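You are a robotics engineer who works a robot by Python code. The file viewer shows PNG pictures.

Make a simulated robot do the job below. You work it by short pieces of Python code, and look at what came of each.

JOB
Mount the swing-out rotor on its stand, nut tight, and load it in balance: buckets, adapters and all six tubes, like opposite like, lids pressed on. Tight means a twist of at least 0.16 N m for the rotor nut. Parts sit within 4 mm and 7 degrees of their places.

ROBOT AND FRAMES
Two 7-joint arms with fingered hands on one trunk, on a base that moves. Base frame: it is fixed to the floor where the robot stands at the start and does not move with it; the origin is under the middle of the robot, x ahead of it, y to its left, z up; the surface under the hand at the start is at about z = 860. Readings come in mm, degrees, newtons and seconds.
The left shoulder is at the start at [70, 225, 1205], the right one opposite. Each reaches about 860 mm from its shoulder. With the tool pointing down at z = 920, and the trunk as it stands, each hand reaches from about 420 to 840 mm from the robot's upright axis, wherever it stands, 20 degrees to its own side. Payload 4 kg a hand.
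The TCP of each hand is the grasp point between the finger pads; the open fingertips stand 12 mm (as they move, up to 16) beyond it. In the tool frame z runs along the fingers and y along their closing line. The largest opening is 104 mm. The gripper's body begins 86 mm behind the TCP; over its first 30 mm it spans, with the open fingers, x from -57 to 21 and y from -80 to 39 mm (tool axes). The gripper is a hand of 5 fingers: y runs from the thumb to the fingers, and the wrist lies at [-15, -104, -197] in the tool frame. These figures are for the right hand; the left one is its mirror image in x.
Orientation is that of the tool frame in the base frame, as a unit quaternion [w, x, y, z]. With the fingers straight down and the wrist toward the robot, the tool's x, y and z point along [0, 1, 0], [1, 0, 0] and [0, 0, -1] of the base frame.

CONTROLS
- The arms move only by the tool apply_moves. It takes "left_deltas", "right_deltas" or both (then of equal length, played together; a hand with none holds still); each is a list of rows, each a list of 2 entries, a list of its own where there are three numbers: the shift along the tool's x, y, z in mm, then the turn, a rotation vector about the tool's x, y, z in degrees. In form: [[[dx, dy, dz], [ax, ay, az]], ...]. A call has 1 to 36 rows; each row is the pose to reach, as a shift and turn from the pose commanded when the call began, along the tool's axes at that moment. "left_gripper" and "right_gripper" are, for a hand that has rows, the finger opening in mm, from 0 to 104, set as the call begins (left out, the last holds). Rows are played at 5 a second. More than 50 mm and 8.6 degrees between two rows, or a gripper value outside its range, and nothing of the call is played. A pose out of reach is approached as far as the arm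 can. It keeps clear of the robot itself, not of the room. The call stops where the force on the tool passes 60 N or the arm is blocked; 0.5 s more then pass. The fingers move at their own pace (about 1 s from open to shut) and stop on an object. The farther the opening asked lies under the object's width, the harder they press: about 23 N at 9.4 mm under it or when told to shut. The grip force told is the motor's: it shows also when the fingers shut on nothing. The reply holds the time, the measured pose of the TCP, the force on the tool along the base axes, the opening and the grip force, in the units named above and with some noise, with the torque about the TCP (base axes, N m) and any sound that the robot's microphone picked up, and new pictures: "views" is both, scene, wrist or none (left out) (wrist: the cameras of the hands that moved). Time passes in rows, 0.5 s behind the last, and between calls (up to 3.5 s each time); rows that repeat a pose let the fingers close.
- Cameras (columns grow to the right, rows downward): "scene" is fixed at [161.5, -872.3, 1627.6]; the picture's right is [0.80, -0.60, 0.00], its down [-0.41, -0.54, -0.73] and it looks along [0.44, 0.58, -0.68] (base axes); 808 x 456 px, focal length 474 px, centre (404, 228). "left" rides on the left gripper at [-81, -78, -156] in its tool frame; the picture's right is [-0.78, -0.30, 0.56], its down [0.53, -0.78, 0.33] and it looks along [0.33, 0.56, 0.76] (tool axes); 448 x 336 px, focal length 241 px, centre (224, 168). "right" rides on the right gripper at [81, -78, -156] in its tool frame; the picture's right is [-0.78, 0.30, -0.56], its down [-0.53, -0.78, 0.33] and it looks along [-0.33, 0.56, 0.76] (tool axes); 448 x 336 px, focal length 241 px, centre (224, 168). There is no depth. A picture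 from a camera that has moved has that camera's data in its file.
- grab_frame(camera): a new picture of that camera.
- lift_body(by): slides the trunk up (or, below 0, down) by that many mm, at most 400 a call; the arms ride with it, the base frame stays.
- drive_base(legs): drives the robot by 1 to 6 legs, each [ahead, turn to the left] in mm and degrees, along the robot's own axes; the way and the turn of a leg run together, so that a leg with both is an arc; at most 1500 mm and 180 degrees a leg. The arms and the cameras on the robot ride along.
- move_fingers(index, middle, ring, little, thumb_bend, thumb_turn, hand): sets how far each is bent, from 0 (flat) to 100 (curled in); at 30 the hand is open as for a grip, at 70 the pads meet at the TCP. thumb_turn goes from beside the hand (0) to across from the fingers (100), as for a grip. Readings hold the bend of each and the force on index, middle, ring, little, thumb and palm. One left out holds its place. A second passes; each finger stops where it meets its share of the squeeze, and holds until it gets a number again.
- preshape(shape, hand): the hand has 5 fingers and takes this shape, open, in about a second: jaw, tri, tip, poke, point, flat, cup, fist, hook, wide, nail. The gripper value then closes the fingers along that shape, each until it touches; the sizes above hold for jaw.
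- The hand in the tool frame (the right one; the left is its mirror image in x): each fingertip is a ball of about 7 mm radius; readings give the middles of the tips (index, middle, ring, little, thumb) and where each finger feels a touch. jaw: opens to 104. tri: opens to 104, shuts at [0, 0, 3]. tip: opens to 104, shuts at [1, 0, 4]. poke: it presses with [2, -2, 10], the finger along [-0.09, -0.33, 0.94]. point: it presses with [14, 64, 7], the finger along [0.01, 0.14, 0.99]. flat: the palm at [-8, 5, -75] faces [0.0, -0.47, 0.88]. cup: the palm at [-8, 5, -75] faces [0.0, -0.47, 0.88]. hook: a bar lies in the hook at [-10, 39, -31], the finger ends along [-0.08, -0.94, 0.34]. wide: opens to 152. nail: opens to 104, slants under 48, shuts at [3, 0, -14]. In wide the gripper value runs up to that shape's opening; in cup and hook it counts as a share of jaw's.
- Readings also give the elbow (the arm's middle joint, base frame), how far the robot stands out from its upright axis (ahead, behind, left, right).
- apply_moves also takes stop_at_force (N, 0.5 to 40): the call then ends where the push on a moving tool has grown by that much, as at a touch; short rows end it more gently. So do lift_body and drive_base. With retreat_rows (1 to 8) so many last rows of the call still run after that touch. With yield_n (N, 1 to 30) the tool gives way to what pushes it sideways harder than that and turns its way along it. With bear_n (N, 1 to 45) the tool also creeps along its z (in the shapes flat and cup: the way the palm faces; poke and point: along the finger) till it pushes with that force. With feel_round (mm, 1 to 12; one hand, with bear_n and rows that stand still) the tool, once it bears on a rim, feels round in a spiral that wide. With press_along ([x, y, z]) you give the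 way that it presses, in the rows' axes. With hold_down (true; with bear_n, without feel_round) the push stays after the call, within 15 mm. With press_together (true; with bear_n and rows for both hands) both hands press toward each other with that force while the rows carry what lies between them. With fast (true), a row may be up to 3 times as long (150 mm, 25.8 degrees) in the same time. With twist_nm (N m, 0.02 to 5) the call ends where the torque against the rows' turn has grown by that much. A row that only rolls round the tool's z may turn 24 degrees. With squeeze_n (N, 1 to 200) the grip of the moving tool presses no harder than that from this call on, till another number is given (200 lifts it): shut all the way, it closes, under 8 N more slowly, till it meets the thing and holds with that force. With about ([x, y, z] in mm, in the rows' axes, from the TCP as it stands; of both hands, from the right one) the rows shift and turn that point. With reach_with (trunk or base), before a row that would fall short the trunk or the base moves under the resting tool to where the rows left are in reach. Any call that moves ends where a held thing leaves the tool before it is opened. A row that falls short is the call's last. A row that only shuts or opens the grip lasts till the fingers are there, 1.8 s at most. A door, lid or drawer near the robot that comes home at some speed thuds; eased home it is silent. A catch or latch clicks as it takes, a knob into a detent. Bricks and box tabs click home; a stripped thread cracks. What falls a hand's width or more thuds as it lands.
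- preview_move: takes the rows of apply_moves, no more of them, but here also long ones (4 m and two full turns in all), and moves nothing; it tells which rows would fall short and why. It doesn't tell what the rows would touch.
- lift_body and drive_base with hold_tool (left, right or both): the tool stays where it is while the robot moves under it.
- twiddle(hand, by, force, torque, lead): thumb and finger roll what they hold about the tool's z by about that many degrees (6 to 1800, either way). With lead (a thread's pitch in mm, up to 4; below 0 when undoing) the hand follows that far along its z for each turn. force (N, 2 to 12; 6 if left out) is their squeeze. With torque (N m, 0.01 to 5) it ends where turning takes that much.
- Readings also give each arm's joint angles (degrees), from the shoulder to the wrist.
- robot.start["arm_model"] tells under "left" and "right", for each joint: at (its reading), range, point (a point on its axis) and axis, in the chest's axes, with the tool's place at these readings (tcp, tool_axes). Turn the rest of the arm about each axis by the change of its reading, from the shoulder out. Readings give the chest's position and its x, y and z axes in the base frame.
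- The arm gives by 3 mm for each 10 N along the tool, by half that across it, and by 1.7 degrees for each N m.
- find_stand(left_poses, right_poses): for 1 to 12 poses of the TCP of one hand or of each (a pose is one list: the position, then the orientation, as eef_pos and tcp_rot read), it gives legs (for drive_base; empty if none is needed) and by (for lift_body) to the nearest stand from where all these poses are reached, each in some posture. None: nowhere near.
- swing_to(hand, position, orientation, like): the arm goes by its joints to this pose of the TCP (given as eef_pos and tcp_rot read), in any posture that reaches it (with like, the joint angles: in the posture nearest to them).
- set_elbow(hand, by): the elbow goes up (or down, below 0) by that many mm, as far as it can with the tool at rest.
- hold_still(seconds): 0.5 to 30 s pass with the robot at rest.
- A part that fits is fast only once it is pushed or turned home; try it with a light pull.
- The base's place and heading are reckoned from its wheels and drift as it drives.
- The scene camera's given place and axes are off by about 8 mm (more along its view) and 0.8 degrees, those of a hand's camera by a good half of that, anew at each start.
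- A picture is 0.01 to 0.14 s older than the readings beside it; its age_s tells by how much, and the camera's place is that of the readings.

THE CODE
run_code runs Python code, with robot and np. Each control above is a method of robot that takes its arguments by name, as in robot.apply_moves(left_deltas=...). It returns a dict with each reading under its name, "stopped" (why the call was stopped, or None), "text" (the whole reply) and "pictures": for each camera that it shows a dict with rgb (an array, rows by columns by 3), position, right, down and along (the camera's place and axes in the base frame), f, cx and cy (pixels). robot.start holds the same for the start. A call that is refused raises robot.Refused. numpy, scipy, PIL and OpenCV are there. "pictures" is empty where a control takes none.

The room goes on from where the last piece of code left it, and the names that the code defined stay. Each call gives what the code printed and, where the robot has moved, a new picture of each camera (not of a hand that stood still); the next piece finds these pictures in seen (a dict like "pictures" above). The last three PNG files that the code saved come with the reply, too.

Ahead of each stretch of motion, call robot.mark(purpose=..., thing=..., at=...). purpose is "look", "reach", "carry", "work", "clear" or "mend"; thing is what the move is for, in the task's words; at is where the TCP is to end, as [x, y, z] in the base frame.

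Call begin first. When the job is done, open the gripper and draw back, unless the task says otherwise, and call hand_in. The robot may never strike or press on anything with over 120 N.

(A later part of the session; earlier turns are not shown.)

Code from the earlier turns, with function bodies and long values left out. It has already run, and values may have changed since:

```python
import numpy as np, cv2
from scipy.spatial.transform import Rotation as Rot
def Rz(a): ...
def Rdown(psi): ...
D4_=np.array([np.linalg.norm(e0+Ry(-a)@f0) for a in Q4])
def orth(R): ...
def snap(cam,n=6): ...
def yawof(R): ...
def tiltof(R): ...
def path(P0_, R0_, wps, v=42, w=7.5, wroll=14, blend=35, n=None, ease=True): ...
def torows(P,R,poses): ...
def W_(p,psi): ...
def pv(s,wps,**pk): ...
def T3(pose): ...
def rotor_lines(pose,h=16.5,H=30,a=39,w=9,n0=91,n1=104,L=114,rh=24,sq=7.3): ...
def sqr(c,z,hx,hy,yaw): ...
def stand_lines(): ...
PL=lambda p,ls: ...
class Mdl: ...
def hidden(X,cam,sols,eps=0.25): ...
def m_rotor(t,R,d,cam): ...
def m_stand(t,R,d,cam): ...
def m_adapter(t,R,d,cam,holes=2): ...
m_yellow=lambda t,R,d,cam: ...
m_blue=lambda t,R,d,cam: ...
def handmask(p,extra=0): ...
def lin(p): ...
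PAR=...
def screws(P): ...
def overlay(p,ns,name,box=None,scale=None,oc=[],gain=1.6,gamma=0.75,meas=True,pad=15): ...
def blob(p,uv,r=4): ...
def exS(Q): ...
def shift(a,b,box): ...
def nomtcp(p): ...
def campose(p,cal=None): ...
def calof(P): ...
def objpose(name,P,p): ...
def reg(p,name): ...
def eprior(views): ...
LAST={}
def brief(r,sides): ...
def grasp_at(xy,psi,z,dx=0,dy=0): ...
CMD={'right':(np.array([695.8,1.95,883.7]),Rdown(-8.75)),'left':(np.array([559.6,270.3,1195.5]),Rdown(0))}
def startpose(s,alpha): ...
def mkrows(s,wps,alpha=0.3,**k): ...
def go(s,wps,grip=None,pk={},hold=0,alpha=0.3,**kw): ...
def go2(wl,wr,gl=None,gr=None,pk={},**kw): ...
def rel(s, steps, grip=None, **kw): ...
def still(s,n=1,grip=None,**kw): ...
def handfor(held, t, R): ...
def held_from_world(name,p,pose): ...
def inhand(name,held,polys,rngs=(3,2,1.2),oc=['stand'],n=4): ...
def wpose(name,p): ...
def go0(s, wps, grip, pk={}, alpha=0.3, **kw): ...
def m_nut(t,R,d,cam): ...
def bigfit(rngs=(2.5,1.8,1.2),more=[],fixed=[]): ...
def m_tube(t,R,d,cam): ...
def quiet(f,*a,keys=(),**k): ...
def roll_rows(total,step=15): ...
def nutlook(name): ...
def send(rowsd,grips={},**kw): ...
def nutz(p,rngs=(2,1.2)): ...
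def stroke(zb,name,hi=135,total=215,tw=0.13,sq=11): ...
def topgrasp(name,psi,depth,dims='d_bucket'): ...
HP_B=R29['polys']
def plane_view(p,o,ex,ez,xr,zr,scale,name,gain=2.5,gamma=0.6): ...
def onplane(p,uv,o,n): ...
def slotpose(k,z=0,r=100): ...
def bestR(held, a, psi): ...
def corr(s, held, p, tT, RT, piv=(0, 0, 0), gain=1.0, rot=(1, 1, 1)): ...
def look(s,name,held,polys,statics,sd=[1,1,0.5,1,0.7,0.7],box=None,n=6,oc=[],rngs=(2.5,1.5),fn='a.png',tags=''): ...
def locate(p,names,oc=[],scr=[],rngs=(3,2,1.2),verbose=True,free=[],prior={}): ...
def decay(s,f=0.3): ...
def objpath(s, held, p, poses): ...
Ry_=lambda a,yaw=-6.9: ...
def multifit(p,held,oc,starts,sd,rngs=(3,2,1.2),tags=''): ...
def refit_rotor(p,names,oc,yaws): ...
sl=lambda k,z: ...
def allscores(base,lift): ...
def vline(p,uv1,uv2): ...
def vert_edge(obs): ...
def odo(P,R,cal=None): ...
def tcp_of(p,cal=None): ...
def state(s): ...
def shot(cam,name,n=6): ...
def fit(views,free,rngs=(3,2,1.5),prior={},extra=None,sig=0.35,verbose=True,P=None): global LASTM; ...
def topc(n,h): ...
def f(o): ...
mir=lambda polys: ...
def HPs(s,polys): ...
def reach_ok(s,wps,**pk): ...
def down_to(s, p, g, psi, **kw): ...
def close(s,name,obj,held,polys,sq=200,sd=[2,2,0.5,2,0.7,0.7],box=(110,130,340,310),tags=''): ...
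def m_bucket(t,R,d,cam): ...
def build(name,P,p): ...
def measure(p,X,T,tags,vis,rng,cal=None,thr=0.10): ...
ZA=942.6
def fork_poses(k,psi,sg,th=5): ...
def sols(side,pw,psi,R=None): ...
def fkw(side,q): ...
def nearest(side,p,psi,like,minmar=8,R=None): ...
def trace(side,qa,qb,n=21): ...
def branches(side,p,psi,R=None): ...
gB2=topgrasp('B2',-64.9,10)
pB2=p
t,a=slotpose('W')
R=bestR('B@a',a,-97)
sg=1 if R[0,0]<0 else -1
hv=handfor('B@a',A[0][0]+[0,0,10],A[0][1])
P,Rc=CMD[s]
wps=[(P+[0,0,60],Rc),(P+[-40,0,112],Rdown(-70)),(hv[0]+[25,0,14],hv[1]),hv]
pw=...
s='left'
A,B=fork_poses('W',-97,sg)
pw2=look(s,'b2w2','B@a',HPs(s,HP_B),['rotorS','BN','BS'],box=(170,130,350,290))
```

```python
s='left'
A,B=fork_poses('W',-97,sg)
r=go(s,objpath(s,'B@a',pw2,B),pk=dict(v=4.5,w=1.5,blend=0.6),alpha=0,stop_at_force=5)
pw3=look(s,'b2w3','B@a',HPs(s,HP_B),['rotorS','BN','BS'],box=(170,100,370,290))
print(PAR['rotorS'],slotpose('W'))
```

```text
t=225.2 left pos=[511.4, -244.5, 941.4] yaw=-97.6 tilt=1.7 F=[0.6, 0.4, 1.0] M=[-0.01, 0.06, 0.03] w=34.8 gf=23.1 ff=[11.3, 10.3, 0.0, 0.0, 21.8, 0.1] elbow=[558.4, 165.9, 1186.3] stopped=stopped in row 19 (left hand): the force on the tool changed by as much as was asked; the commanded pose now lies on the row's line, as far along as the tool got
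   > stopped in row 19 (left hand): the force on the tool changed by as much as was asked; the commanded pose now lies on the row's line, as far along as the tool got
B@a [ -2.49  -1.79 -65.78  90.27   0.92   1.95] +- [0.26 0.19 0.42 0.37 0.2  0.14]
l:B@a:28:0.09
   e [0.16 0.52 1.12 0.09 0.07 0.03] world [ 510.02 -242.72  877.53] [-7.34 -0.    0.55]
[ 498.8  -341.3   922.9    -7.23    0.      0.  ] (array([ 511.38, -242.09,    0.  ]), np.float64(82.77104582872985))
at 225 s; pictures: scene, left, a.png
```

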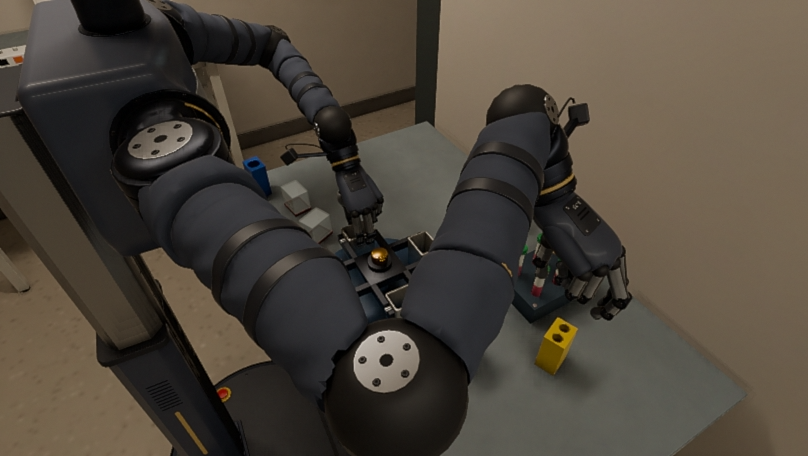

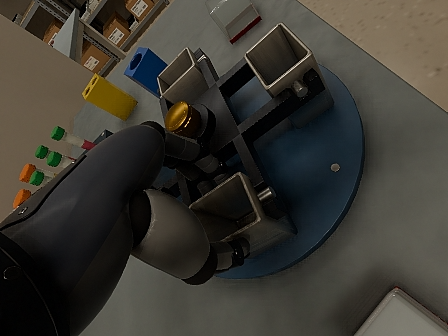

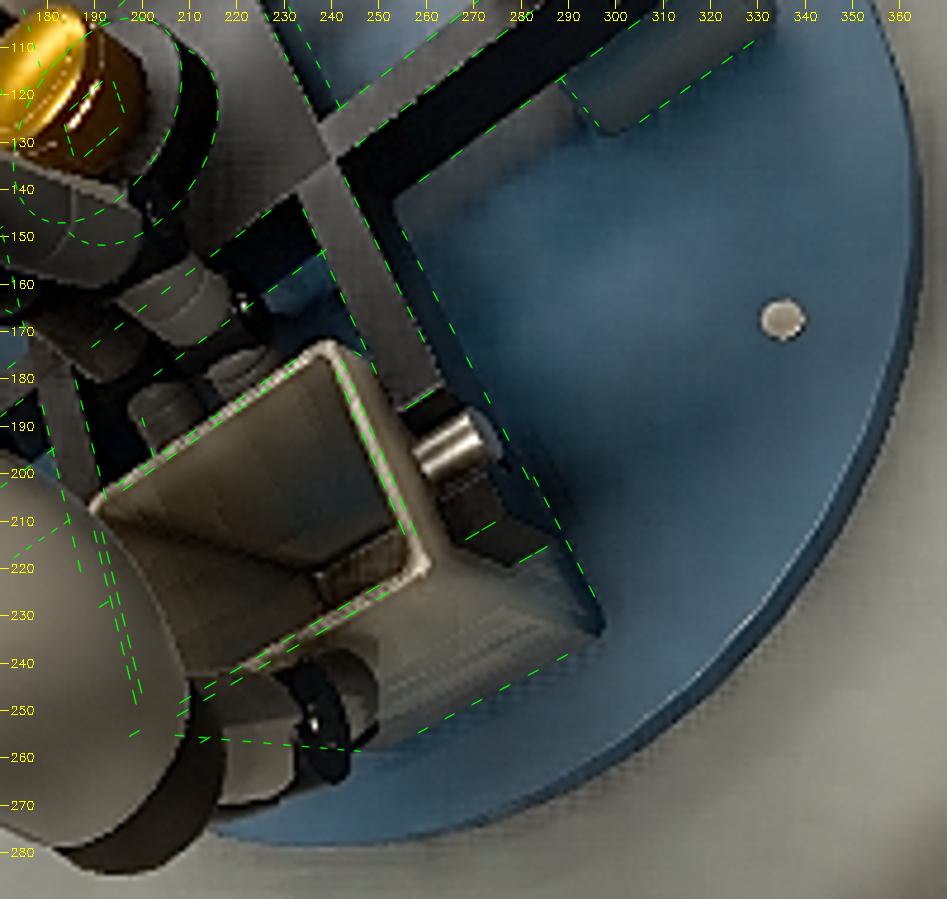

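```python
s='left'
t,e=wpose('B@a',pw3); PAR['BW']=np.array([*t,*e])
P,Rc=CMD[s]
psiY1=-46.3; gY1=topgrasp('Y1',psiY1,3.3,'d_adapter'); print(gY1)
robot.mark(purpose='clear',thing='bucket',at=[float(x) for x in P+[0,0,50]])
go0(s,[(P+[0,0,45],Rdown(-97))],62,alpha=0)
p=shot(s,'afterW',6); p['polys']=HPs(s,HP_B)
locate(p,['rotorS','BS','BE'],oc=['BW','BN'],verbose=False)
fit([(p,['BW'],['rotorS'])],['BW'],prior={'BW':(None,np.array([1,1,0.7,1,2,0.5]))},rngs=(2.5,1.5))
print(PAR['rotorS'])
overlay(p,['BW','rotorS','BS','BE'],'a.png',box=(150,60,380,300),scale=4)
wps=[(P+[30,0,85],Rdown(-92)),(gY1+[-22,0,62],Rdown(psiY1))]
robot.mark(purpose='reach',thing='yellow adapter',at=[float(x) for x in gY1])
if reach_ok(s,wps):
    go(s,wps,grip=58)
    p=shot(s,'y1a',6); p['polys']=HPs(s,HP_B)
    locate(p,['Y1']); overlay(p,['Y1'],'b.png',box=(150,130,350,310),scale=5); pY=p
```

```text
[ 899.08 -211.57  946.06]
t=227.4 left pos=[512.9, -244.5, 986.9] yaw=-97.1 tilt=0.1 F=[-0.3, -0.7, 0.8] M=[-0.02, 0.01, -0.02] w=61.4 gf=0.0 ff=[0.0, 0.0, 0.1, 0.0, 0.0, 0.0] elbow=[568.3, 166.3, 1205.1] stopped=None
   measured-commanded [ 0.77 -0.97 -0.11] [-0.03  0.15 -0.18]
BW [ 510.02 -241.68  878.67   -7.2     0.54    0.42] +- [0.27 0.23 0.38 0.3  0.18 0.19]
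l:BW:51:0.23
[ 498.8  -341.3   922.9    -7.24    0.      0.  ]
t=230.3 left pos=[881.2, -210.7, 1007.1] yaw=-46.3 tilt=0.3 F=[0.5, -0.4, -0.8] M=[-0.02, 0.01, -0.02] w=57.5 gf=0.1 ff=[0.1, 0.0, 0.0, 0.0, 0.0, 0.1] elbow=[605.3, 96.4, 1236.1] stopped=None
   measured-commanded [ 1.98 -1.01 -1.69] [-0.28  0.09 -0.12]
e_y1a [ 0.31 -0.52  0.46 -0.01  0.07 -0.01] +- [0.34 0.16 0.52 0.09 0.09 0.1 ]
l:Y1:87:0.19
at 230 s; pictures: scene, left, a.png, b.png
```

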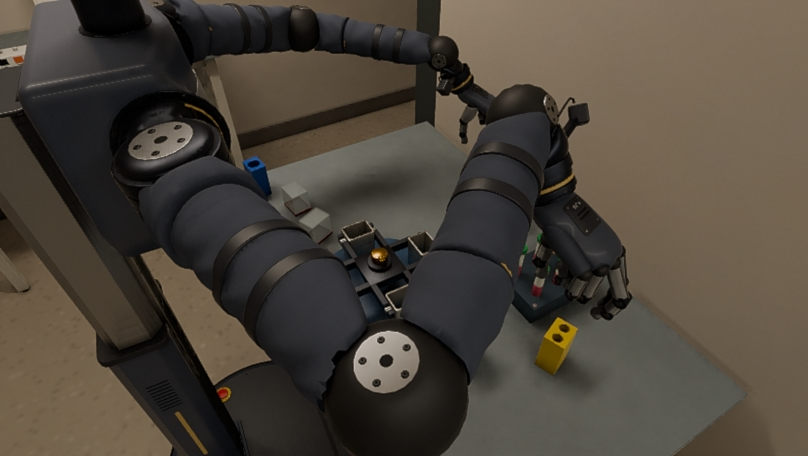

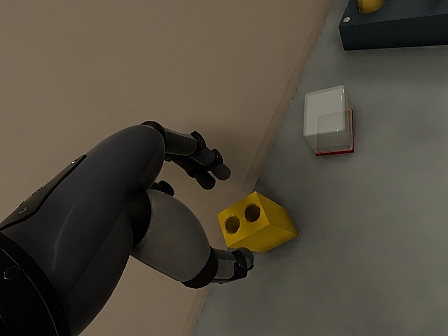

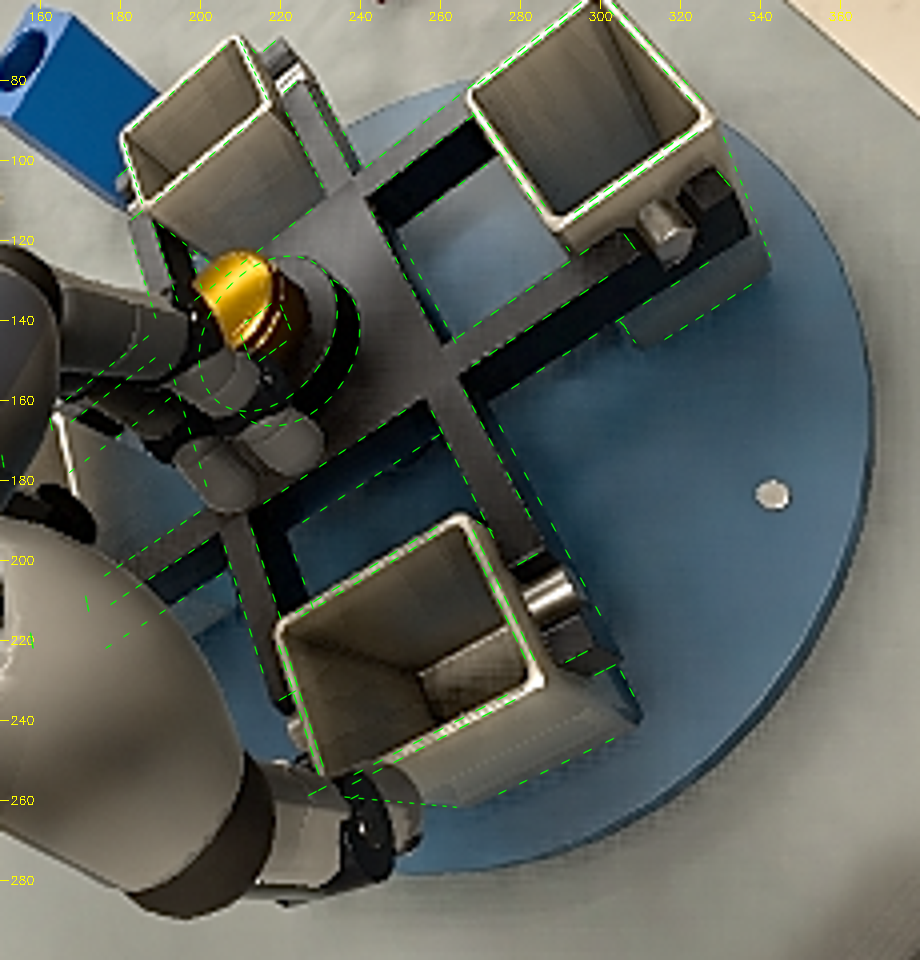

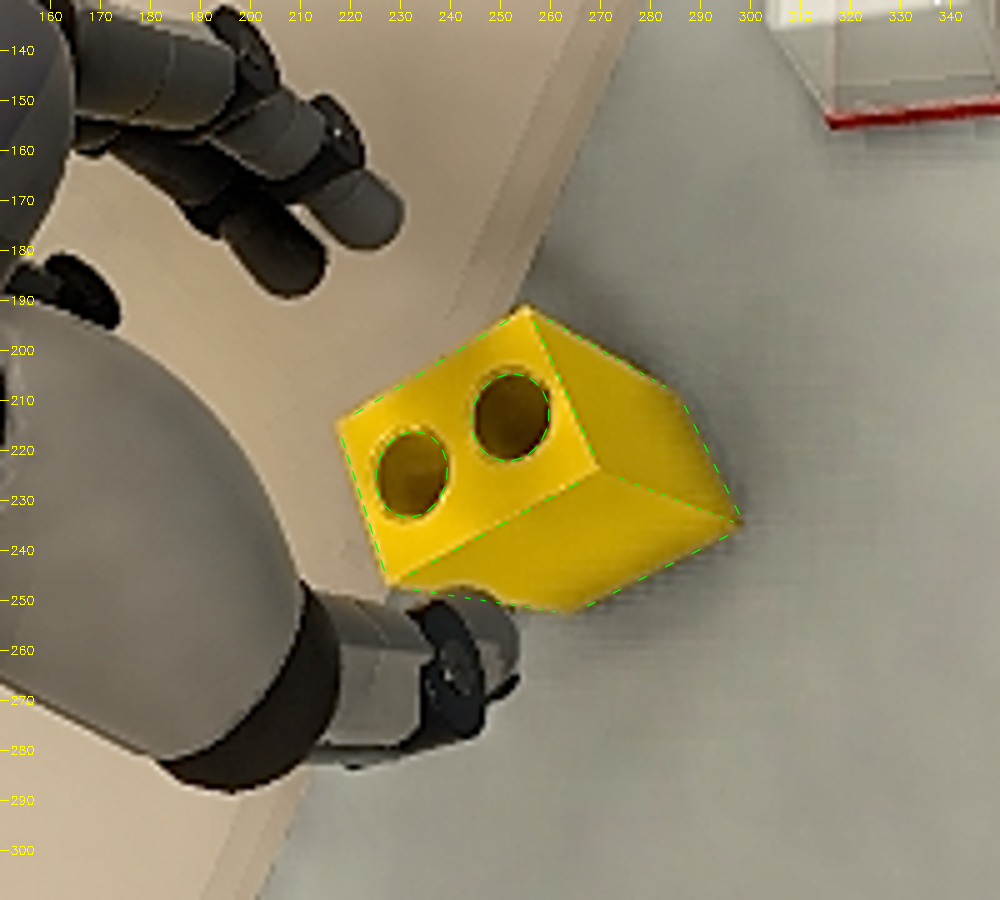

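```python
s='left'
Pm,Rm=tcp_of(pY);P,R=CMD[s]; e=Pm-P; g=gY1-0.7*e
r=go(s,[(g+[0,0,22],Rdown(psiY1)),(g,Rdown(psiY1))],pk=dict(v=14,blend=12),alpha=0,stop_at_force=5)
if r['stopped'] is None:
    pc=close(s,'y1c','Y1','Y@a',HP_B)
```

```text
t=233.6 left pos=[900.9, -209.5, 944.7] yaw=-46.5 tilt=0.2 F=[0.0, -0.6, -0.3] M=[0.0, 0.0, 0.0] w=57.5 gf=0.1 ff=[0.0, 0.0, 0.0, 0.0, 0.1, 0.0] elbow=[600.0, 66.6, 1205.2] stopped=None
   measured-commanded [ 1.   -0.34 -2.18] [-0.18  0.03 -0.24]
t=235.7 left pos=[901.1, -209.3, 944.7] yaw=-46.5 tilt=0.2 F=[0.8, -0.5, -0.4] M=[0.04, 0.02, 0.01] w=30.0 gf=23.0 ff=[10.8, 10.1, 0.0, 0.1, 21.2, 0.0] elbow=[600.0, 66.6, 1205.2] stopped=None
   measured-commanded [ 1.16 -0.14 -2.21] [-0.16  0.05 -0.23]
[[-8.1, 17.6, 4.8], [8.5, 17.5, 3.8], None, None, [-0.1, -20.3, 2.9]] [[-8.1, 22.1, 4.0], [8.7, 22.2, 4.6], [24.8, -6.7, -60.9], [35.6, -8.7, -68.4], [0.7, -24.2, 2.8]]
[  0.86  -0.11 -82.74  90.25   0.08  -0.14]
Y@a [ -1.14   0.89 -82.97  91.18   0.02  -0.42] +- [0.18 0.16 0.36 0.24 0.12 0.11]
l:Y@a:68:0.21
at 236 s; pictures: scene, left, a.png
```

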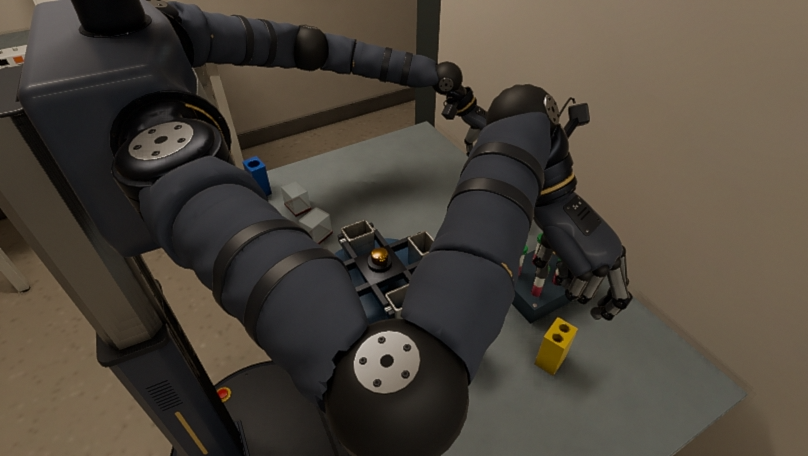

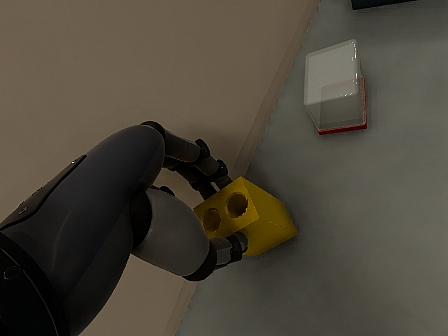

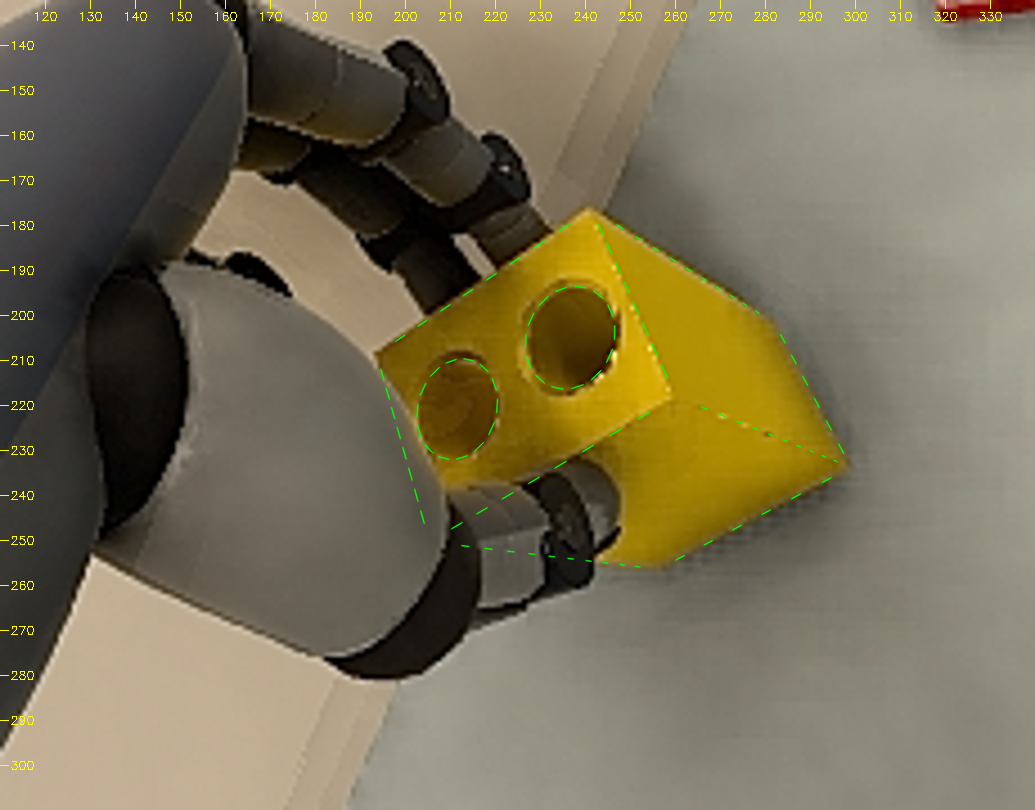

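```python
HB=74.46
def rimpose(bk,held,psi):
    t,R=T3(PAR[bk]); c=t+R@[0,0,HB]
    Rb=bestR(held,PAR[bk][3]-90,psi); return c,Rb
def cup_poses(bk,held,psi,sx,sy,tx=5,ty=7,push=(0.9,0.9)):
    c,R=rimpose(bk,held,psi)
    f=lambda ox,oy,z,k:(c+R@[sx*ox,sy*oy,0]+[0,0,z],R@Rot.from_rotvec([-sy*ty*k,sx*tx*k,0],degrees=True).as_matrix())
    px,py=push
    return [f(-1.5,-1.5,8,1),f(-1.5,-1.5,1.9,1)],[f(px,py,1.7,1),f(px-0.1,py-0.1,-6,0.7),f(0.3,0.3,-16,0.15),f(0,0,-25,0),f(0,0,-74,0)]
def lookb(s,name,held,bk,polys,statics,box=None,sd=[1,1,0.5,1,0.7,0.7],oc=[],n=6,rngs=(2.5,1.5),bsd=[0.7,0.7,0.5,0.4,2,0.3],fn='a.png'):
    # held thing and its bucket in one picture
    p=shot(s,name,n); p['polys']=polys
    base=[x.split(':')[0] for x in statics]
    locate(p,statics,[held,bk]+oc,verbose=False)
    fit([(p,[held],base+oc)],[held],prior={held:(None,np.array(sd,float))},rngs=rngs,verbose=False)
    fit([(p,[held,bk],base+oc)],[held,bk],prior={held:(None,np.array(sd,float)),bk:(None,np.array(bsd,float))},rngs=(2,1.2))
    t,e=wpose(held,p); tb,Rb=T3(PAR[bk]); c=tb+Rb@[0,0,HB]; Ro=objpose(held,PAR,p)[1]
    Rq=Rz(PAR[bk][3]+180*round((e[0]-PAR[bk][3])/180))
    print('   e',PAR[p['drift']],'rotor',PAR['rotorS'][3].round(2),'\n   held from rim centre (own axes)',Rq.T@(t-c),'turn',Rot.from_matrix(Rq.T@Ro).as_rotvec(degrees=True))
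    if box: overlay(p,[held,bk]+base,fn,box=box,scale=min(1000/(box[2]-box[0]),900/(box[3]-box[1])))
    return p
s='left'
PAR['BW'][2]=877.7
A,B=cup_poses('BW','Y@a',-97,-1,1)
hv=handfor('Y@a',A[0][0]+[0,0,6],A[0][1])
P,Rc=CMD[s]
wps=[(P+[-4,0,35],Rc),(P+[-90,0,105],Rdown(-58)),(hv[0]+[30,0,12],hv[1]),hv]
robot.mark(purpose='carry',thing='yellow adapter',at=[float(x) for x in handfor('Y@a',*B[-1])[0]])
if reach_ok(s,wps):
    go(s,wps)
    pw=lookb(s,'y1w','Y@a','BW',HPs(s,HP_B),['rotorS','BS','BE'],box=(170,130,370,320))
```

```text
t=238.9 left pos=[508.7, -231.3, 1047.4] yaw=-98.8 tilt=8.4 F=[-0.9, 1.1, -2.0] M=[0.03, -0.01, 0.0] w=29.5 gf=23.4 ff=[10.5, 10.8, 0.0, 0.1, 21.4, 0.1] elbow=[554.0, 204.5, 1224.3] stopped=None
   measured-commanded [ 1.63  2.45 -1.3 ] [-0.19  0.11 -0.12]
Y@a [ -1.18   1.8  -83.43  90.33   0.06  -0.67] +- [0.17 0.14 0.37 0.17 0.11 0.1 ]
BW [ 509.87 -242.18  877.72   -7.42    0.2     0.52] +- [0.22 0.25 0.45 0.26 0.2  0.16]
l:Y@a:74:0.21 l:BW:38:0.08
   e [-0.13 -1.02  0.99  0.13  0.06  0.09] rotor -7.17 
   held from rim centre (own axes) [ 3.22 -0.45 13.8 ] turn [-6.95 -5.16 -0.57]
at 239 s; pictures: scene, left, a.png
```

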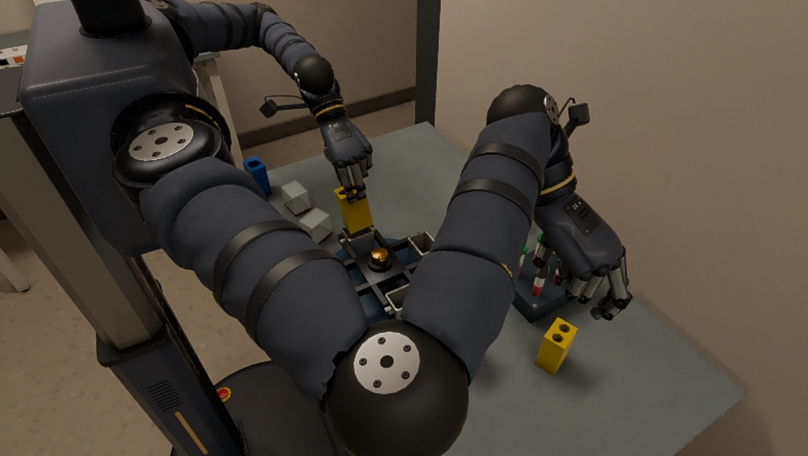

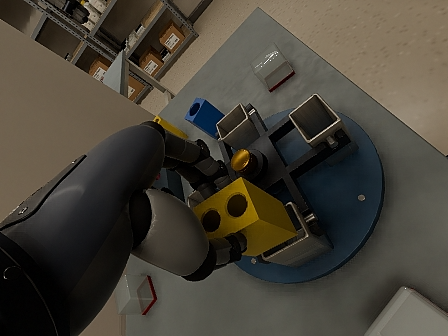

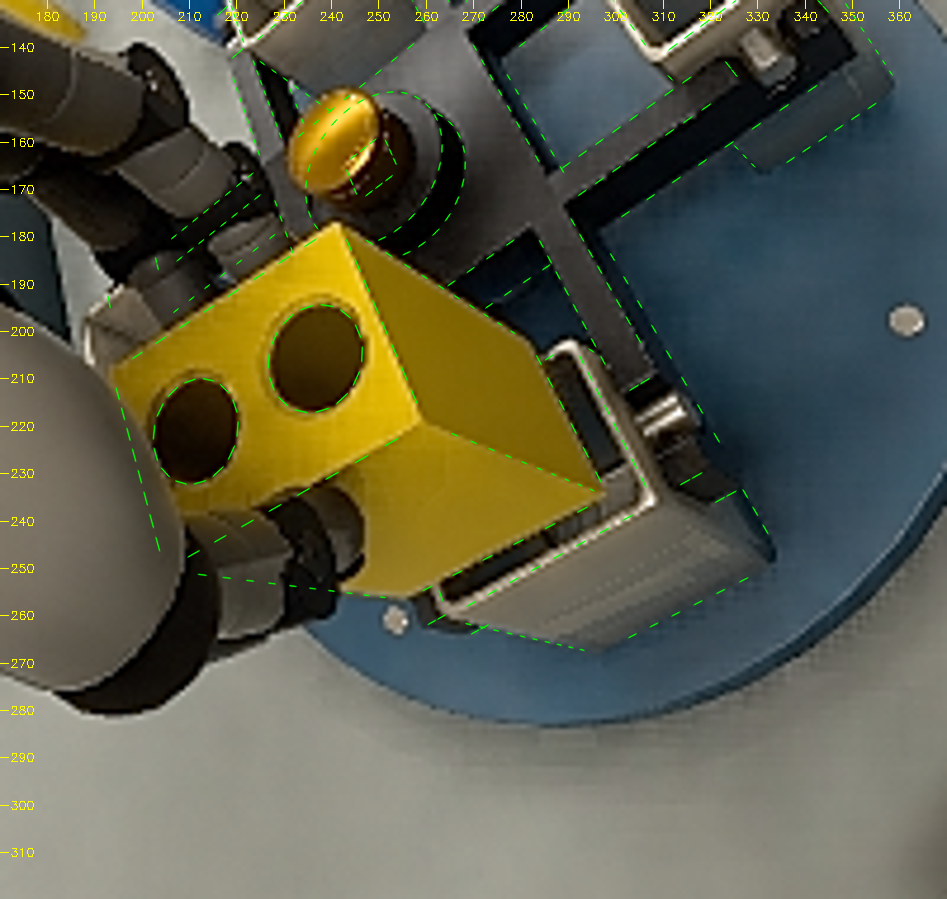

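```python
s='left'
A,B=cup_poses('BW','Y@a',-97,-1,1)
go(s,objpath(s,'Y@a',pw,A),pk=dict(v=5,w=2,blend=2),alpha=0,stop_at_force=3)
pw2=lookb(s,'y1w2','Y@a','BW',HPs(s,HP_B),['rotorS','BS','BE'],box=(230,180,340,280))
```

```text
t=240.2 left pos=[507.9, -234.9, 1035.8] yaw=-98.1 tilt=8.5 F=[-0.7, 1.1, -0.6] M=[0.0, 0.0, -0.06] w=29.5 gf=23.2 ff=[10.4, 10.7, 0.0, 0.0, 21.4, 0.0] elbow=[553.3, 201.2, 1214.4] stopped=None
   measured-commanded [ 1.6  -0.19 -1.16] [-0.11 -0.14 -0.24]
Y@a [ -1.1    1.78 -83.65  90.27   0.08  -0.6 ] +- [0.23 0.19 0.37 0.18 0.15 0.13]
BW [ 509.97 -242.11  877.7    -7.45    0.33    0.43] +- [0.19 0.22 0.45 0.25 0.18 0.14]
l:Y@a:67:0.23 l:BW:40:0.07
   e [-0.01 -0.13  0.68  0.13  0.08  0.15] rotor -7.17 
   held from rim centre (own axes) [ 2.14 -3.09  1.56] turn [-6.87 -5.15 -0.11]
at 240 s; pictures: scene, left, a.png
```

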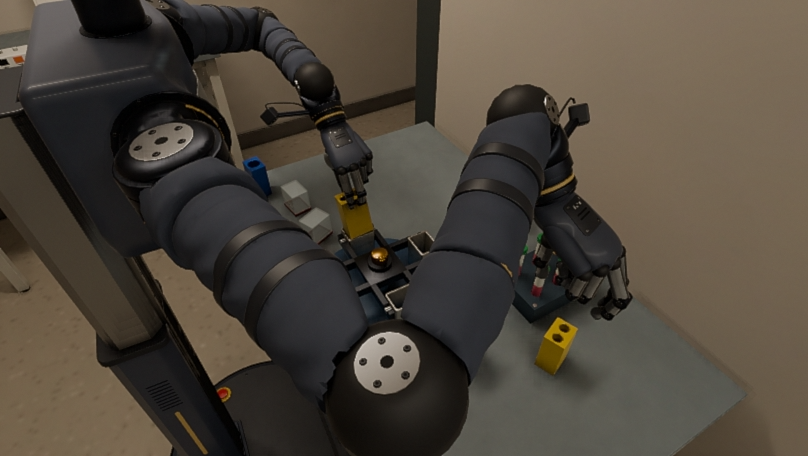

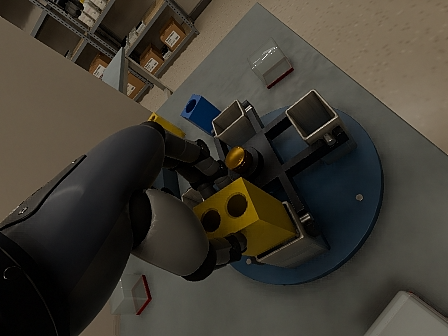

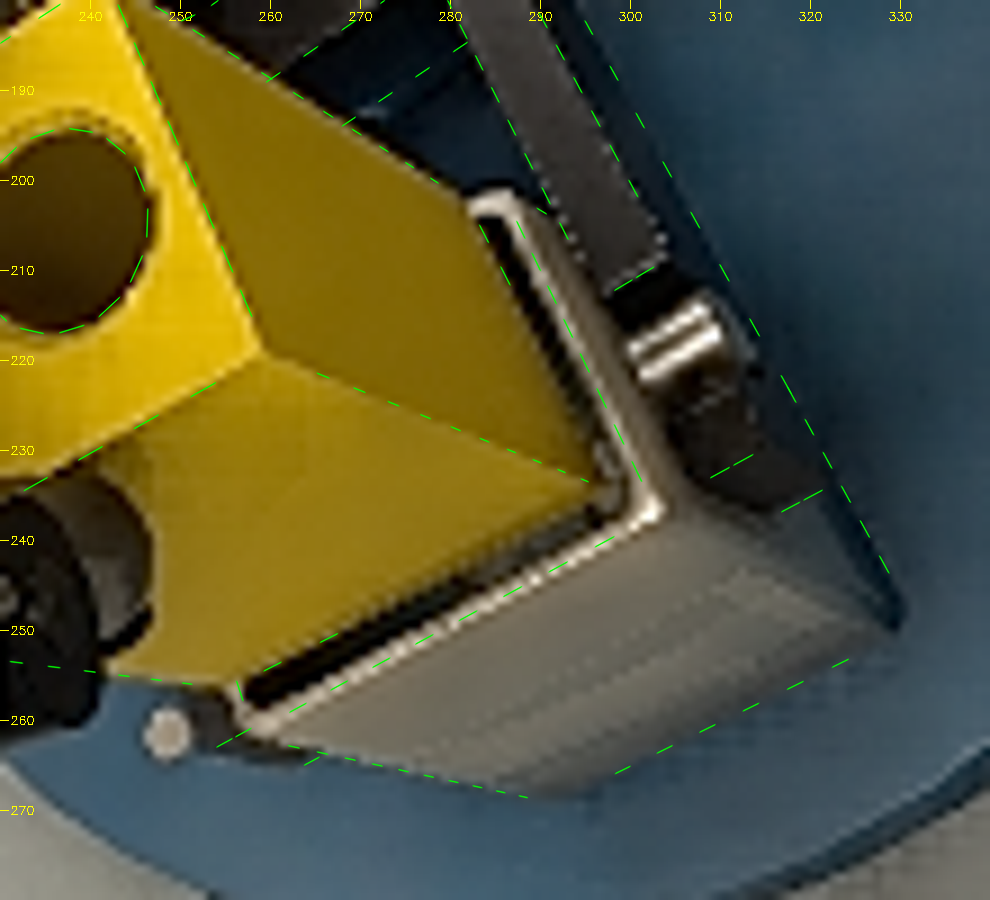

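```python
s='left'
A,B=cup_poses('BW','Y@a',-97,-1,1)
B[-1]=(B[-1][0]+[0,0,3.5],B[-1][1])
r=go(s,objpath(s,'Y@a',pw2,B),pk=dict(v=4.5,w=1.5,blend=0.6),alpha=0,stop_at_force=4)
pw3=lookb(s,'y1w3','Y@a','BW',HPs(s,HP_B),['rotorS','BS','BE'],box=(170,130,350,300))
```

```text
t=244.7 left pos=[511.2, -242.0, 964.7] yaw=-97.7 tilt=0.9 F=[0.1, -1.2, -0.8] M=[0.01, 0.01, -0.02] w=28.9 gf=22.8 ff=[10.6, 10.1, 0.0, 0.0, 20.7, 0.1] elbow=[560.2, 169.3, 1186.2] stopped=None
   measured-commanded [ 0.73  0.08 -1.45] [-0.16  0.2  -0.13]
Y@a [  0.19   1.41 -83.8   90.67  -0.93  -0.52] +- [0.65 0.64 0.39 0.3  0.4  0.38]
BW [ 509.62 -241.2   877.52   -7.28    1.27    0.55] +- [0.26 0.23 0.49 0.35 0.2  0.24]
l:Y@a:42:0.32 l:BW:15:0.14
   e [-0.22  0.18  0.57  0.31  0.04 -0.16] rotor -6.71 
   held from rim centre (own axes) [ -1.68  -0.36 -70.85] turn [-0.91  0.38  0.05]
at 245 s; pictures: scene, left, a.png
```

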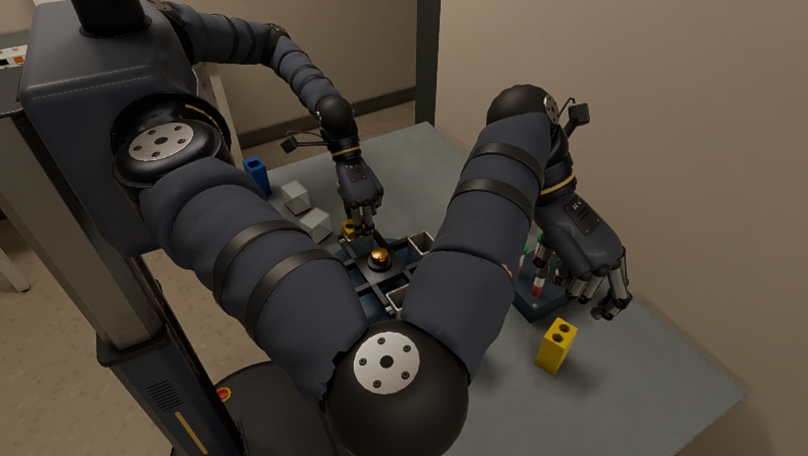

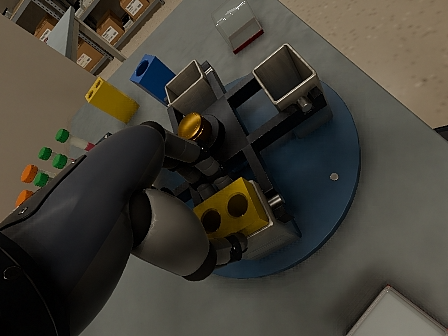

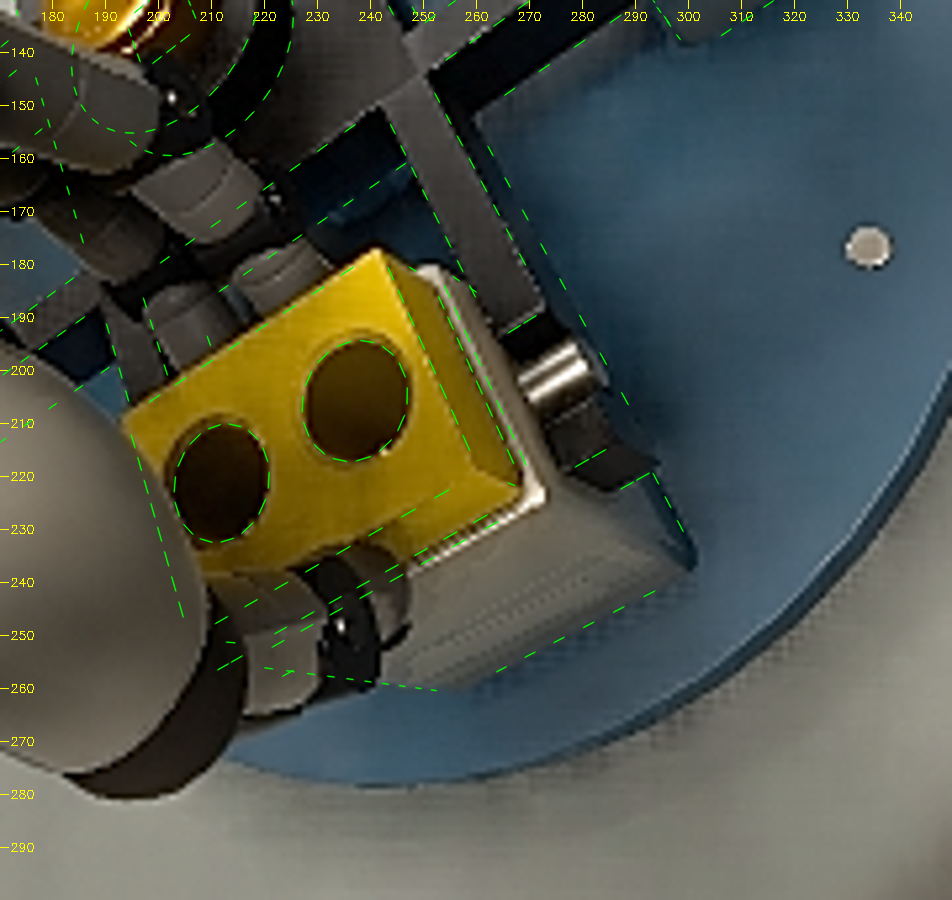

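```python
r=LAST['r']; print(r['trunk travel left (down, up)'],r['chest position'],r['left_joint angles'])
print(D4_[0],D4_[-1])
for z in (946,980,1010,1040):
    for xy in [(435,108),(470,50),(500,-20),(520,-100),(470,-160),(440,-200),(410,-280),(400,-328)]:
        print(z,xy,branches('left',(*xy,z),-92))
```

```text
[-818.0, 122.0] [187.3, -182.4, 1320.7] [60.7, 37.6, -91.3, 123.3, 61.7, -49.7, -1.5]
641.2327688087296 236.5790333167186
946 (435, 108) q6<0 mar 41 [ 39. 106. -93. 131. 120. -28. -96.] | q6>0 mar 41 [ 39. 106. -93. 131. -60.  28.  84.]
946 (470, 50) q6<0 mar 51 [ 50.  96. -96. 133. 100. -31. -67.] | q6>0 mar 51 [ 50.  96. -96. 133. -80.  31. 113.]
946 (500, -20) q6<0 mar 67 [ 12.  80. -49. 133.  81. -41. -42.] | q6>0 mar 42 [ -20.   50.   -3.  133. -106.   73.  129.]
946 (520, -100) q6<0 mar 70 [ 43.  65. -77. 131.  68. -45. -22.] | q6>0 mar 32 [  -3.   36.  -18.  131. -119.   83.  139.]
946 (470, -160) q6<0 mar 63 [ 44.  54. -84. 136.  49. -51.  -0.] | q6>0 mar 27 [  -5.   27.  -27.  136. -134.   86.  145.]
946 (440, -200) q6<0 mar 59 [ 44.  45. -88. 137.  39. -56.  10.] | q6>0 mar 20 [  -4.   22.  -37.  137. -144.   87.  151.]
946 (410, -280) q6<0 mar 49 [ 44.  26. -91. 131.  32. -65.  21.] | q6>0 mar 16 [  49.   26.  -96.  131. -148.   63. -155.]
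946 (400, -328) q6<0 mar 39 [ 44.  16. -91. 125.  31. -68.  23.] | q6>0 mar 16 [  58.   15. -102.  125. -148.   61. -144.]
980 (435, 108) q6<0 mar 36 [ 41. 111. -90. 135. 122. -33. -94.] | q6>0 mar 36 [ 41. 111. -90. 135. -58.  33.  86.]
980 (470, 50) q6<0 mar 47 [ 49. 100. -89. 137. 103. -35. -66.] | q6>0 mar 47 [ 49. 100. -89. 137. -77.  35. 114.]
980 (500, -20) q6<0 mar 65 [  7.  82. -39. 137.  85. -44. -41.] | q6>0 mar 38 [ -19.   51.    1.  137. -103.   77.  133.]
980 (520, -100) q6<0 mar 68 [ 48.  67. -77. 135.  72. -47. -20.] | q6>0 mar 28 [   0.   37.  -16.  135. -116.   87.  143.]
980 (470, -160) q6<0 mar 61 [ 49.  55. -83. 140.  53. -54.   2.] | q6>0 mar 21 [  -1.   27.  -27.  140. -131.   92.  151.]
980 (440, -200) q6<0 mar 55 [ 49.  44. -87. 141.  43. -60.  14.] | q6>0 mar 21 [  74.   41. -112.  141. -143.   47. -148.]
980 (410, -280) q6<0 mar 48 [ 54.  25. -94. 135.  36. -66.  29.] | q6>0 mar 20 [  54.   25.  -94.  135. -144.   66. -151.]
980 (400, -328) q6<0 mar 38 [ 49.  15. -90. 128.  35. -72.  27.] | q6>0 mar 20 [  63.   14. -101.  128. -144.   64. -141.]
1010 (435, 108) q6<0 mar 31 [ 44. 116. -88. 138. 123. -38. -92.] | q6>0 mar 31 [ 44. 116. -88. 138. -57.  38.  88.]
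1010 (470, 50) q6<0 mar 43 [ 50. 104. -84. 140. 107. -38. -66.] | q6>0 mar 43 [ 50. 104. -84. 140. -73.  38. 114.]
1010 (500, -20) q6<0 mar 63 [ -0.  84. -26. 140.  89. -47. -39.] | q6>0 mar 34 [ -16.   52.    4.  140. -100.   81.  137.]
1010 (520, -100) q6<0 mar 65 [ 53.  68. -76. 137.  76. -50. -18.] | q6>0 mar 24 [   4.   38.  -15.  137. -113.   91.  148.]
1010 (470, -160) q6<0 mar 59 [ 54.  55. -82. 143.  57. -56.   5.] | q6>0 mar 18 [  97.   47. -129.  143. -135.   33. -149.]
1010 (440, -200) far
1010 (410, -280) q6<0 mar 47 [ 59.  24. -93. 138.  41. -68.  32.] | q6>0 mar 25 [  64.   23.  -97.  138. -139.   65. -144.]
1010 (400, -328) q6<0 mar 37 [ 54.  14. -89. 131.  39. -74.  30.] | q6>0 mar 25 [  72.   12. -102.  131. -139.   62. -135.]
1040 (435, 108) q6<0 mar 27 [ 56. 120. -90. 140. 122. -47. -87.] | q6>0 mar 27 [ 56. 120. -90. 140. -58.  47.  93.]
1040 (470, 50) q6<0 mar 40 [ 67. 107. -93. 142. 109. -47. -63.] | q6>0 mar 40 [ 67. 107. -93. 142. -71.  47. 117.]
1040 (500, -20) q6<0 mar 55 [-11.  86.  -9. 142.  94. -50. -38.] | q6>0 mar 36 [-28. 109.  -2. 142. -75.  26. 136.]
1040 (520, -100) q6<0 mar 63 [ 59.  69. -76. 140.  81. -52. -16.] | q6>0 mar 19 [   9.   38.  -15.  140. -109.   94.  153.]
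1040 (470, -160) far
1040 (440, -200) far
1040 (410, -280) q6<0 mar 45 [ 69.  22. -95. 140.  46. -67.  39.] | q6>0 mar 30 [  69.   22.  -95.  140. -134.   67. -141.]
1040 (400, -328) q6<0 mar 35 [ 63.  12. -90. 133.  45. -73.  37.] | q6>0 mar 30 [  77.   11. -100.  133. -134.   63. -133.]
at 245 s; pictures: none, as the robot has not moved
```

```python
def marg(side,p,psi,dz=0,dx=0):
    o=sols(side,np.array(p,float)+[-dx*0.985,dx*0.172,-dz],psi)
    if o is None: return ' far'
    q,el,mar,cl=o; m=(q[:,5]<0)&(cl>0)&(q[:,0]>-20)&(q[:,2]<0)
    if not m.any(): return ' non'
    i=np.where(m,mar,-99).argmax(); return f"{mar[i]:3.0f}/{q[i,3]:3.0f}"
L=[('left','U2',(435,108,946),-89),('left','way',(470,-160,1040),-92),('left','S',(400,-328,1055),-97),('left','S',(400,-328,960),-97),('left','W',(511,-242,1075),-97),('left','D2',(472,-122,910),-73),('left','D1',(483,-2,910),-87),
('right','Y2',(653,-659,946),-76),('right','Y2',(653,-659,946),104),('right','Y2',(653,-659,946),14),('right','E',(486,-440,1055),83),('right','E',(486,-440,1055),-7),('right','E',(486,-440,1090),83),('right','E',(486,-440,1090),40),('right','U1',(534,-561,946),-67),('right','U1',(534,-561,946),23),('right','U1',(534,-561,946),113),('right','N',(598,-354,1090),-7),('right','N',(598,-354,1055),83),
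('right','W',(511,-242,1090),83),('right','W',(511,-242,1090),40),('right','S',(400,-328,1090),83),('right','S',(400,-328,1090),110),('right','S',(400,-328,1090),130),('right','S',(400,-328,1090),-7),('right','S',(400,-328,1090),-40),('right','S',(400,-328,990),83),('right','S',(400,-328,990),-7),
('right','O1',(841,-510,970),-7),('right','O1',(841,-510,970),40),('right','O2',(835,-570,970),40),('right','O2',(835,-570,970),83),('right','G4',(771,-563,975),83),('right','G2',(777,-503,975),83),('right','D3',(860,-355,910),13),('right','D4',(371,-546,910),77)]
print(' '*32,[(dz,dx) for dx in (0,-60) for dz in (0,60,115)])
for s_,n,p,psi in L: print(f"{s_:5} {n:3} {p[2]:5} {psi:4}   ",' | '.join(f"{marg(s_,p,psi,dz,dx):8}" for dx in (0,-60) for dz in (0,60,115)))
```

```text
[(0, 0), (60, 0), (115, 0), (0, -60), (60, -60), (115, -60)]
left  U2    946  -89     40/132  |  41/124  |  32/115  |  48/126  |  24/118  |  49/110 
left  way  1040  -92     far     |  61/140  |  63/134  |  59/135  |  64/130  |  64/124 
left  S    1055  -97     35/133  |  38/129  |  40/123  |  39/125  |  40/121  |  41/116 
left  S     960  -97     39/125  |  41/118  |  41/110  |  41/118  |  41/111  |  41/103 
left  W    1075  -97     58/132  |  59/128  |  60/124  |  59/120  |  59/117  |  58/113 
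left  D2    910  -73     67/137  |  74/127  |  74/117  |  68/129  |  73/120  |  72/110 
left  D1    910  -87     65/131  |  71/122  |  76/112  |  74/123  |  79/114  |  81/105 
right Y2    946  -76     34/ 96  |  39/ 89  |  42/ 81  |  38/ 81  |  41/ 74  |  46/ 64 
right Y2    946  104     28/ 42  |  28/ 27  |  far     |  far     |  far     |  far    
right Y2    946   14     77/ 92  |  81/ 85  |  82/ 76  |  74/ 77  |  79/ 70  |  72/ 60 
right E    1055   83     57/130  |  62/126  |  67/121  |  55/118  |  60/114  |  63/109 
right E    1055   -7     far     |  far     |  41/142  |  far     |  43/140  |  46/133 
right E    1090   83     54/131  |  59/129  |  64/124  |  51/119  |  57/117  |  61/113 
right E    1090   40     far     |  65/143  |  70/138  |  63/135  |  68/132  |  73/128 
right U1    946  -67     23/127  |  27/119  |  32/111  |  28/116  |  31/109  |  35/101 
right U1    946   23     65/121  |  72/114  |  77/105  |  75/111  |  79/104  |  84/ 96 
right U1    946  113     42/ 92  |  46/ 85  |  46/ 76  |  37/ 77  |  40/ 69  |  42/ 60 
right N    1090   -7     36/135  |  35/132  |  36/128  |  39/123  |  41/121  |  41/117 
right N    1055   83     58/112  |  60/109  |  63/104  |  55/ 98  |  58/ 95  |  61/ 90 
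right W    1090   83     58/130  |  59/128  |  59/124  |  58/119  |  60/116  |  59/113 
right W    1090   40     46/142  |  47/139  |  48/135  |  51/132  |  52/130  |  53/125 
right S    1090   83     far     |  far     |  64/144  |  58/142  |  60/139  |  64/134 
right S    1090  110     far     |  56/141  |  56/136  |  51/133  |  54/130  |  57/126 
right S    1090  130     49/139  |  50/136  |  49/131  |  45/127  |  47/125  |  49/120 
right S    1090   -7     far     |  far     |  far     |  far     |  far     |  far    
right S    1090  -40     far     |  far     |  far     |  far     |  far     |   6/141 
right S     990   83     far     |  66/138  |  69/129  |  63/136  |  66/129  |  68/121 
right S     990   -7     far     |  far     |  non     |  far     |  22/142  |  31/133 
right O1    970   -7     57/ 69  |  54/ 62  |  49/ 53  |  45/ 45  |  40/ 33  |  far    
right O1    970   40     54/ 49  |  49/ 38  |  38/ 17  |  far     |  far     |  far    
right O2    970   40     55/ 41  |  48/ 27  |  far     |  far     |  far     |  far    
right O2    970   83     far     |  far     |  far     |  far     |  far     |  far    
right G4    975   83     35/ 30  |  far     |  far     |  far     |  far     |  far    
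right G2    975   83     41/ 42  |  42/ 29  |  far     |  far     |  far     |  far    
right D3    910   13     38/ 56  |  33/ 43  |  23/ 22  |  19/ 14  |  far     |  far    
right D4    910   77     48/121  |  51/113  |  53/103  |  53/114  |  57/105  |  62/ 96
at 245 s; pictures: none, as the robot has not moved
```

```python
s='left'
P,Rc=CMD[s]
robot.mark(purpose='clear',thing='yellow adapter',at=[float(x) for x in P+[0,0,60]])
still(s,1,grip=72)
r=robot.lift_body(by=60); brief(r,['left','right']); print(r['chest position'])
for k in CMD: CMD[k]=(CMD[k][0]+[0,0,60],CMD[k][1]); print(k,state(k)[0]-CMD[k][0])
p=shot(s,'afterY1',6); p['polys']=HPs(s,HP_B)
PAR['YW']=np.array([*(T3(PAR['BW'])[0]+[0,0,3]),PAR['BW'][3],0,0])
locate(p,['rotorS','BS','BE'],oc=['BW','BN','YW'],verbose=False)
fit([(p,['YW','BW'],['rotorS'])],['YW','BW'],prior={k:(None,np.array([1,1,1,1,2,0.5])) for k in ('YW','BW')},rngs=(2.5,1.5))
print(PAR['rotorS'])
overlay(p,['BW','YW','rotorS','BS','BE'],'a.png',box=(170,60,400,320),scale=4)
psiU2=-89.1; gU2=topgrasp('U2',psiU2,3.3,'d_adapter'); print(gU2)
P=CMD[s][0]
wps=[(np.array([490,-60,1020.]),Rdown(-92)),(gU2+[0,0,55],Rdown(psiU2))]
robot.mark(purpose='reach',thing='blue adapter',at=[float(x) for x in gU2])
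if reach_ok(s,wps,blend=80):
    go(s,wps,pk=dict(blend=80))
    p=shot(s,'u2a',6); p['polys']=HPs(s,HP_B)
    locate(p,['U2']); overlay(p,['U2'],'b.png',box=(150,130,350,310),scale=5); pU=p; print(LAST['r']['left_joint angles'])
```

```text
t=246.2 left pos=[511.4, -242.1, 964.6] yaw=-97.7 tilt=0.7 F=[-0.8, 0.0, 0.2] M=[0.0, -0.01, 0.02] w=73.3 gf=0.1 ff=[0.0, 0.1, 0.0, 0.0, 0.1, 0.1] elbow=[560.2, 169.3, 1186.2] stopped=None
   measured-commanded [ 0.91 -0.03 -1.59] [-0.21  0.11 -0.13]
t=247.6 left pos=[510.5, -242.7, 1023.8] yaw=-97.7 tilt=0.8 F=[-0.1, -0.6, 0.2] M=[-0.04, 0.02, 0.0] w=73.3 gf=0.1 ff=[0.1, 0.0, 0.0, 0.0, 0.0, 0.1] elbow=[560.5, 171.1, 1249.6] stopped=None
t=247.6 right pos=[553.9, -694.3, 1232.7] yaw=-80.0 tilt=0.8 F=[-0.2, 0.1, 0.0] M=[0.0, -0.03, 0.01] w=63.2 gf=0.0 ff=[0.0, 0.0, 0.0, 0.0, 0.0, 0.1] elbow=[257.0, -742.8, 1396.1] stopped=None
[186.8, -182.3, 1383.3]
right [-0.07 -1.02  0.41]
left [ 0.66 -0.09 -1.63]
YW [ 509.58 -242.12  880.47   -7.46   -0.13    0.07] +- [0.57 0.83 0.6  0.31 0.5  0.34]
BW [ 509.12 -241.19  876.84   -7.26    0.35    0.52] +- [0.29 0.22 0.84 0.32 0.16 0.2 ]
l:YW:51:0.32 l:BW:35:0.07
[ 498.8 -341.3  922.9   -6.9    0.     0. ]
[435.35 108.33 946.06]
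t=250.1 left pos=[438.4, 112.3, 1000.0] yaw=-89.1 tilt=0.4 F=[0.2, 0.5, -0.4] M=[0.01, 0.0, 0.01] w=73.4 gf=0.0 ff=[0.0, 0.0, 0.0, 0.1, 0.0, 0.0] elbow=[286.0, 356.6, 1418.4] stopped=None
   measured-commanded [ 2.06  2.94 -1.87] [-0.37  0.07 -0.18]
e_u2a [ 0.46  0.27  1.21 -0.01 -0.03 -0.02] +- [0.21 0.22 0.46 0.09 0.09 0.1 ]
l:U2:96:0.18
[55.6, 106.1, -108.1, 129.5, 116.4, -30.4, -91.7]
at 250 s; pictures: scene, right, left, a.png, b.png
```

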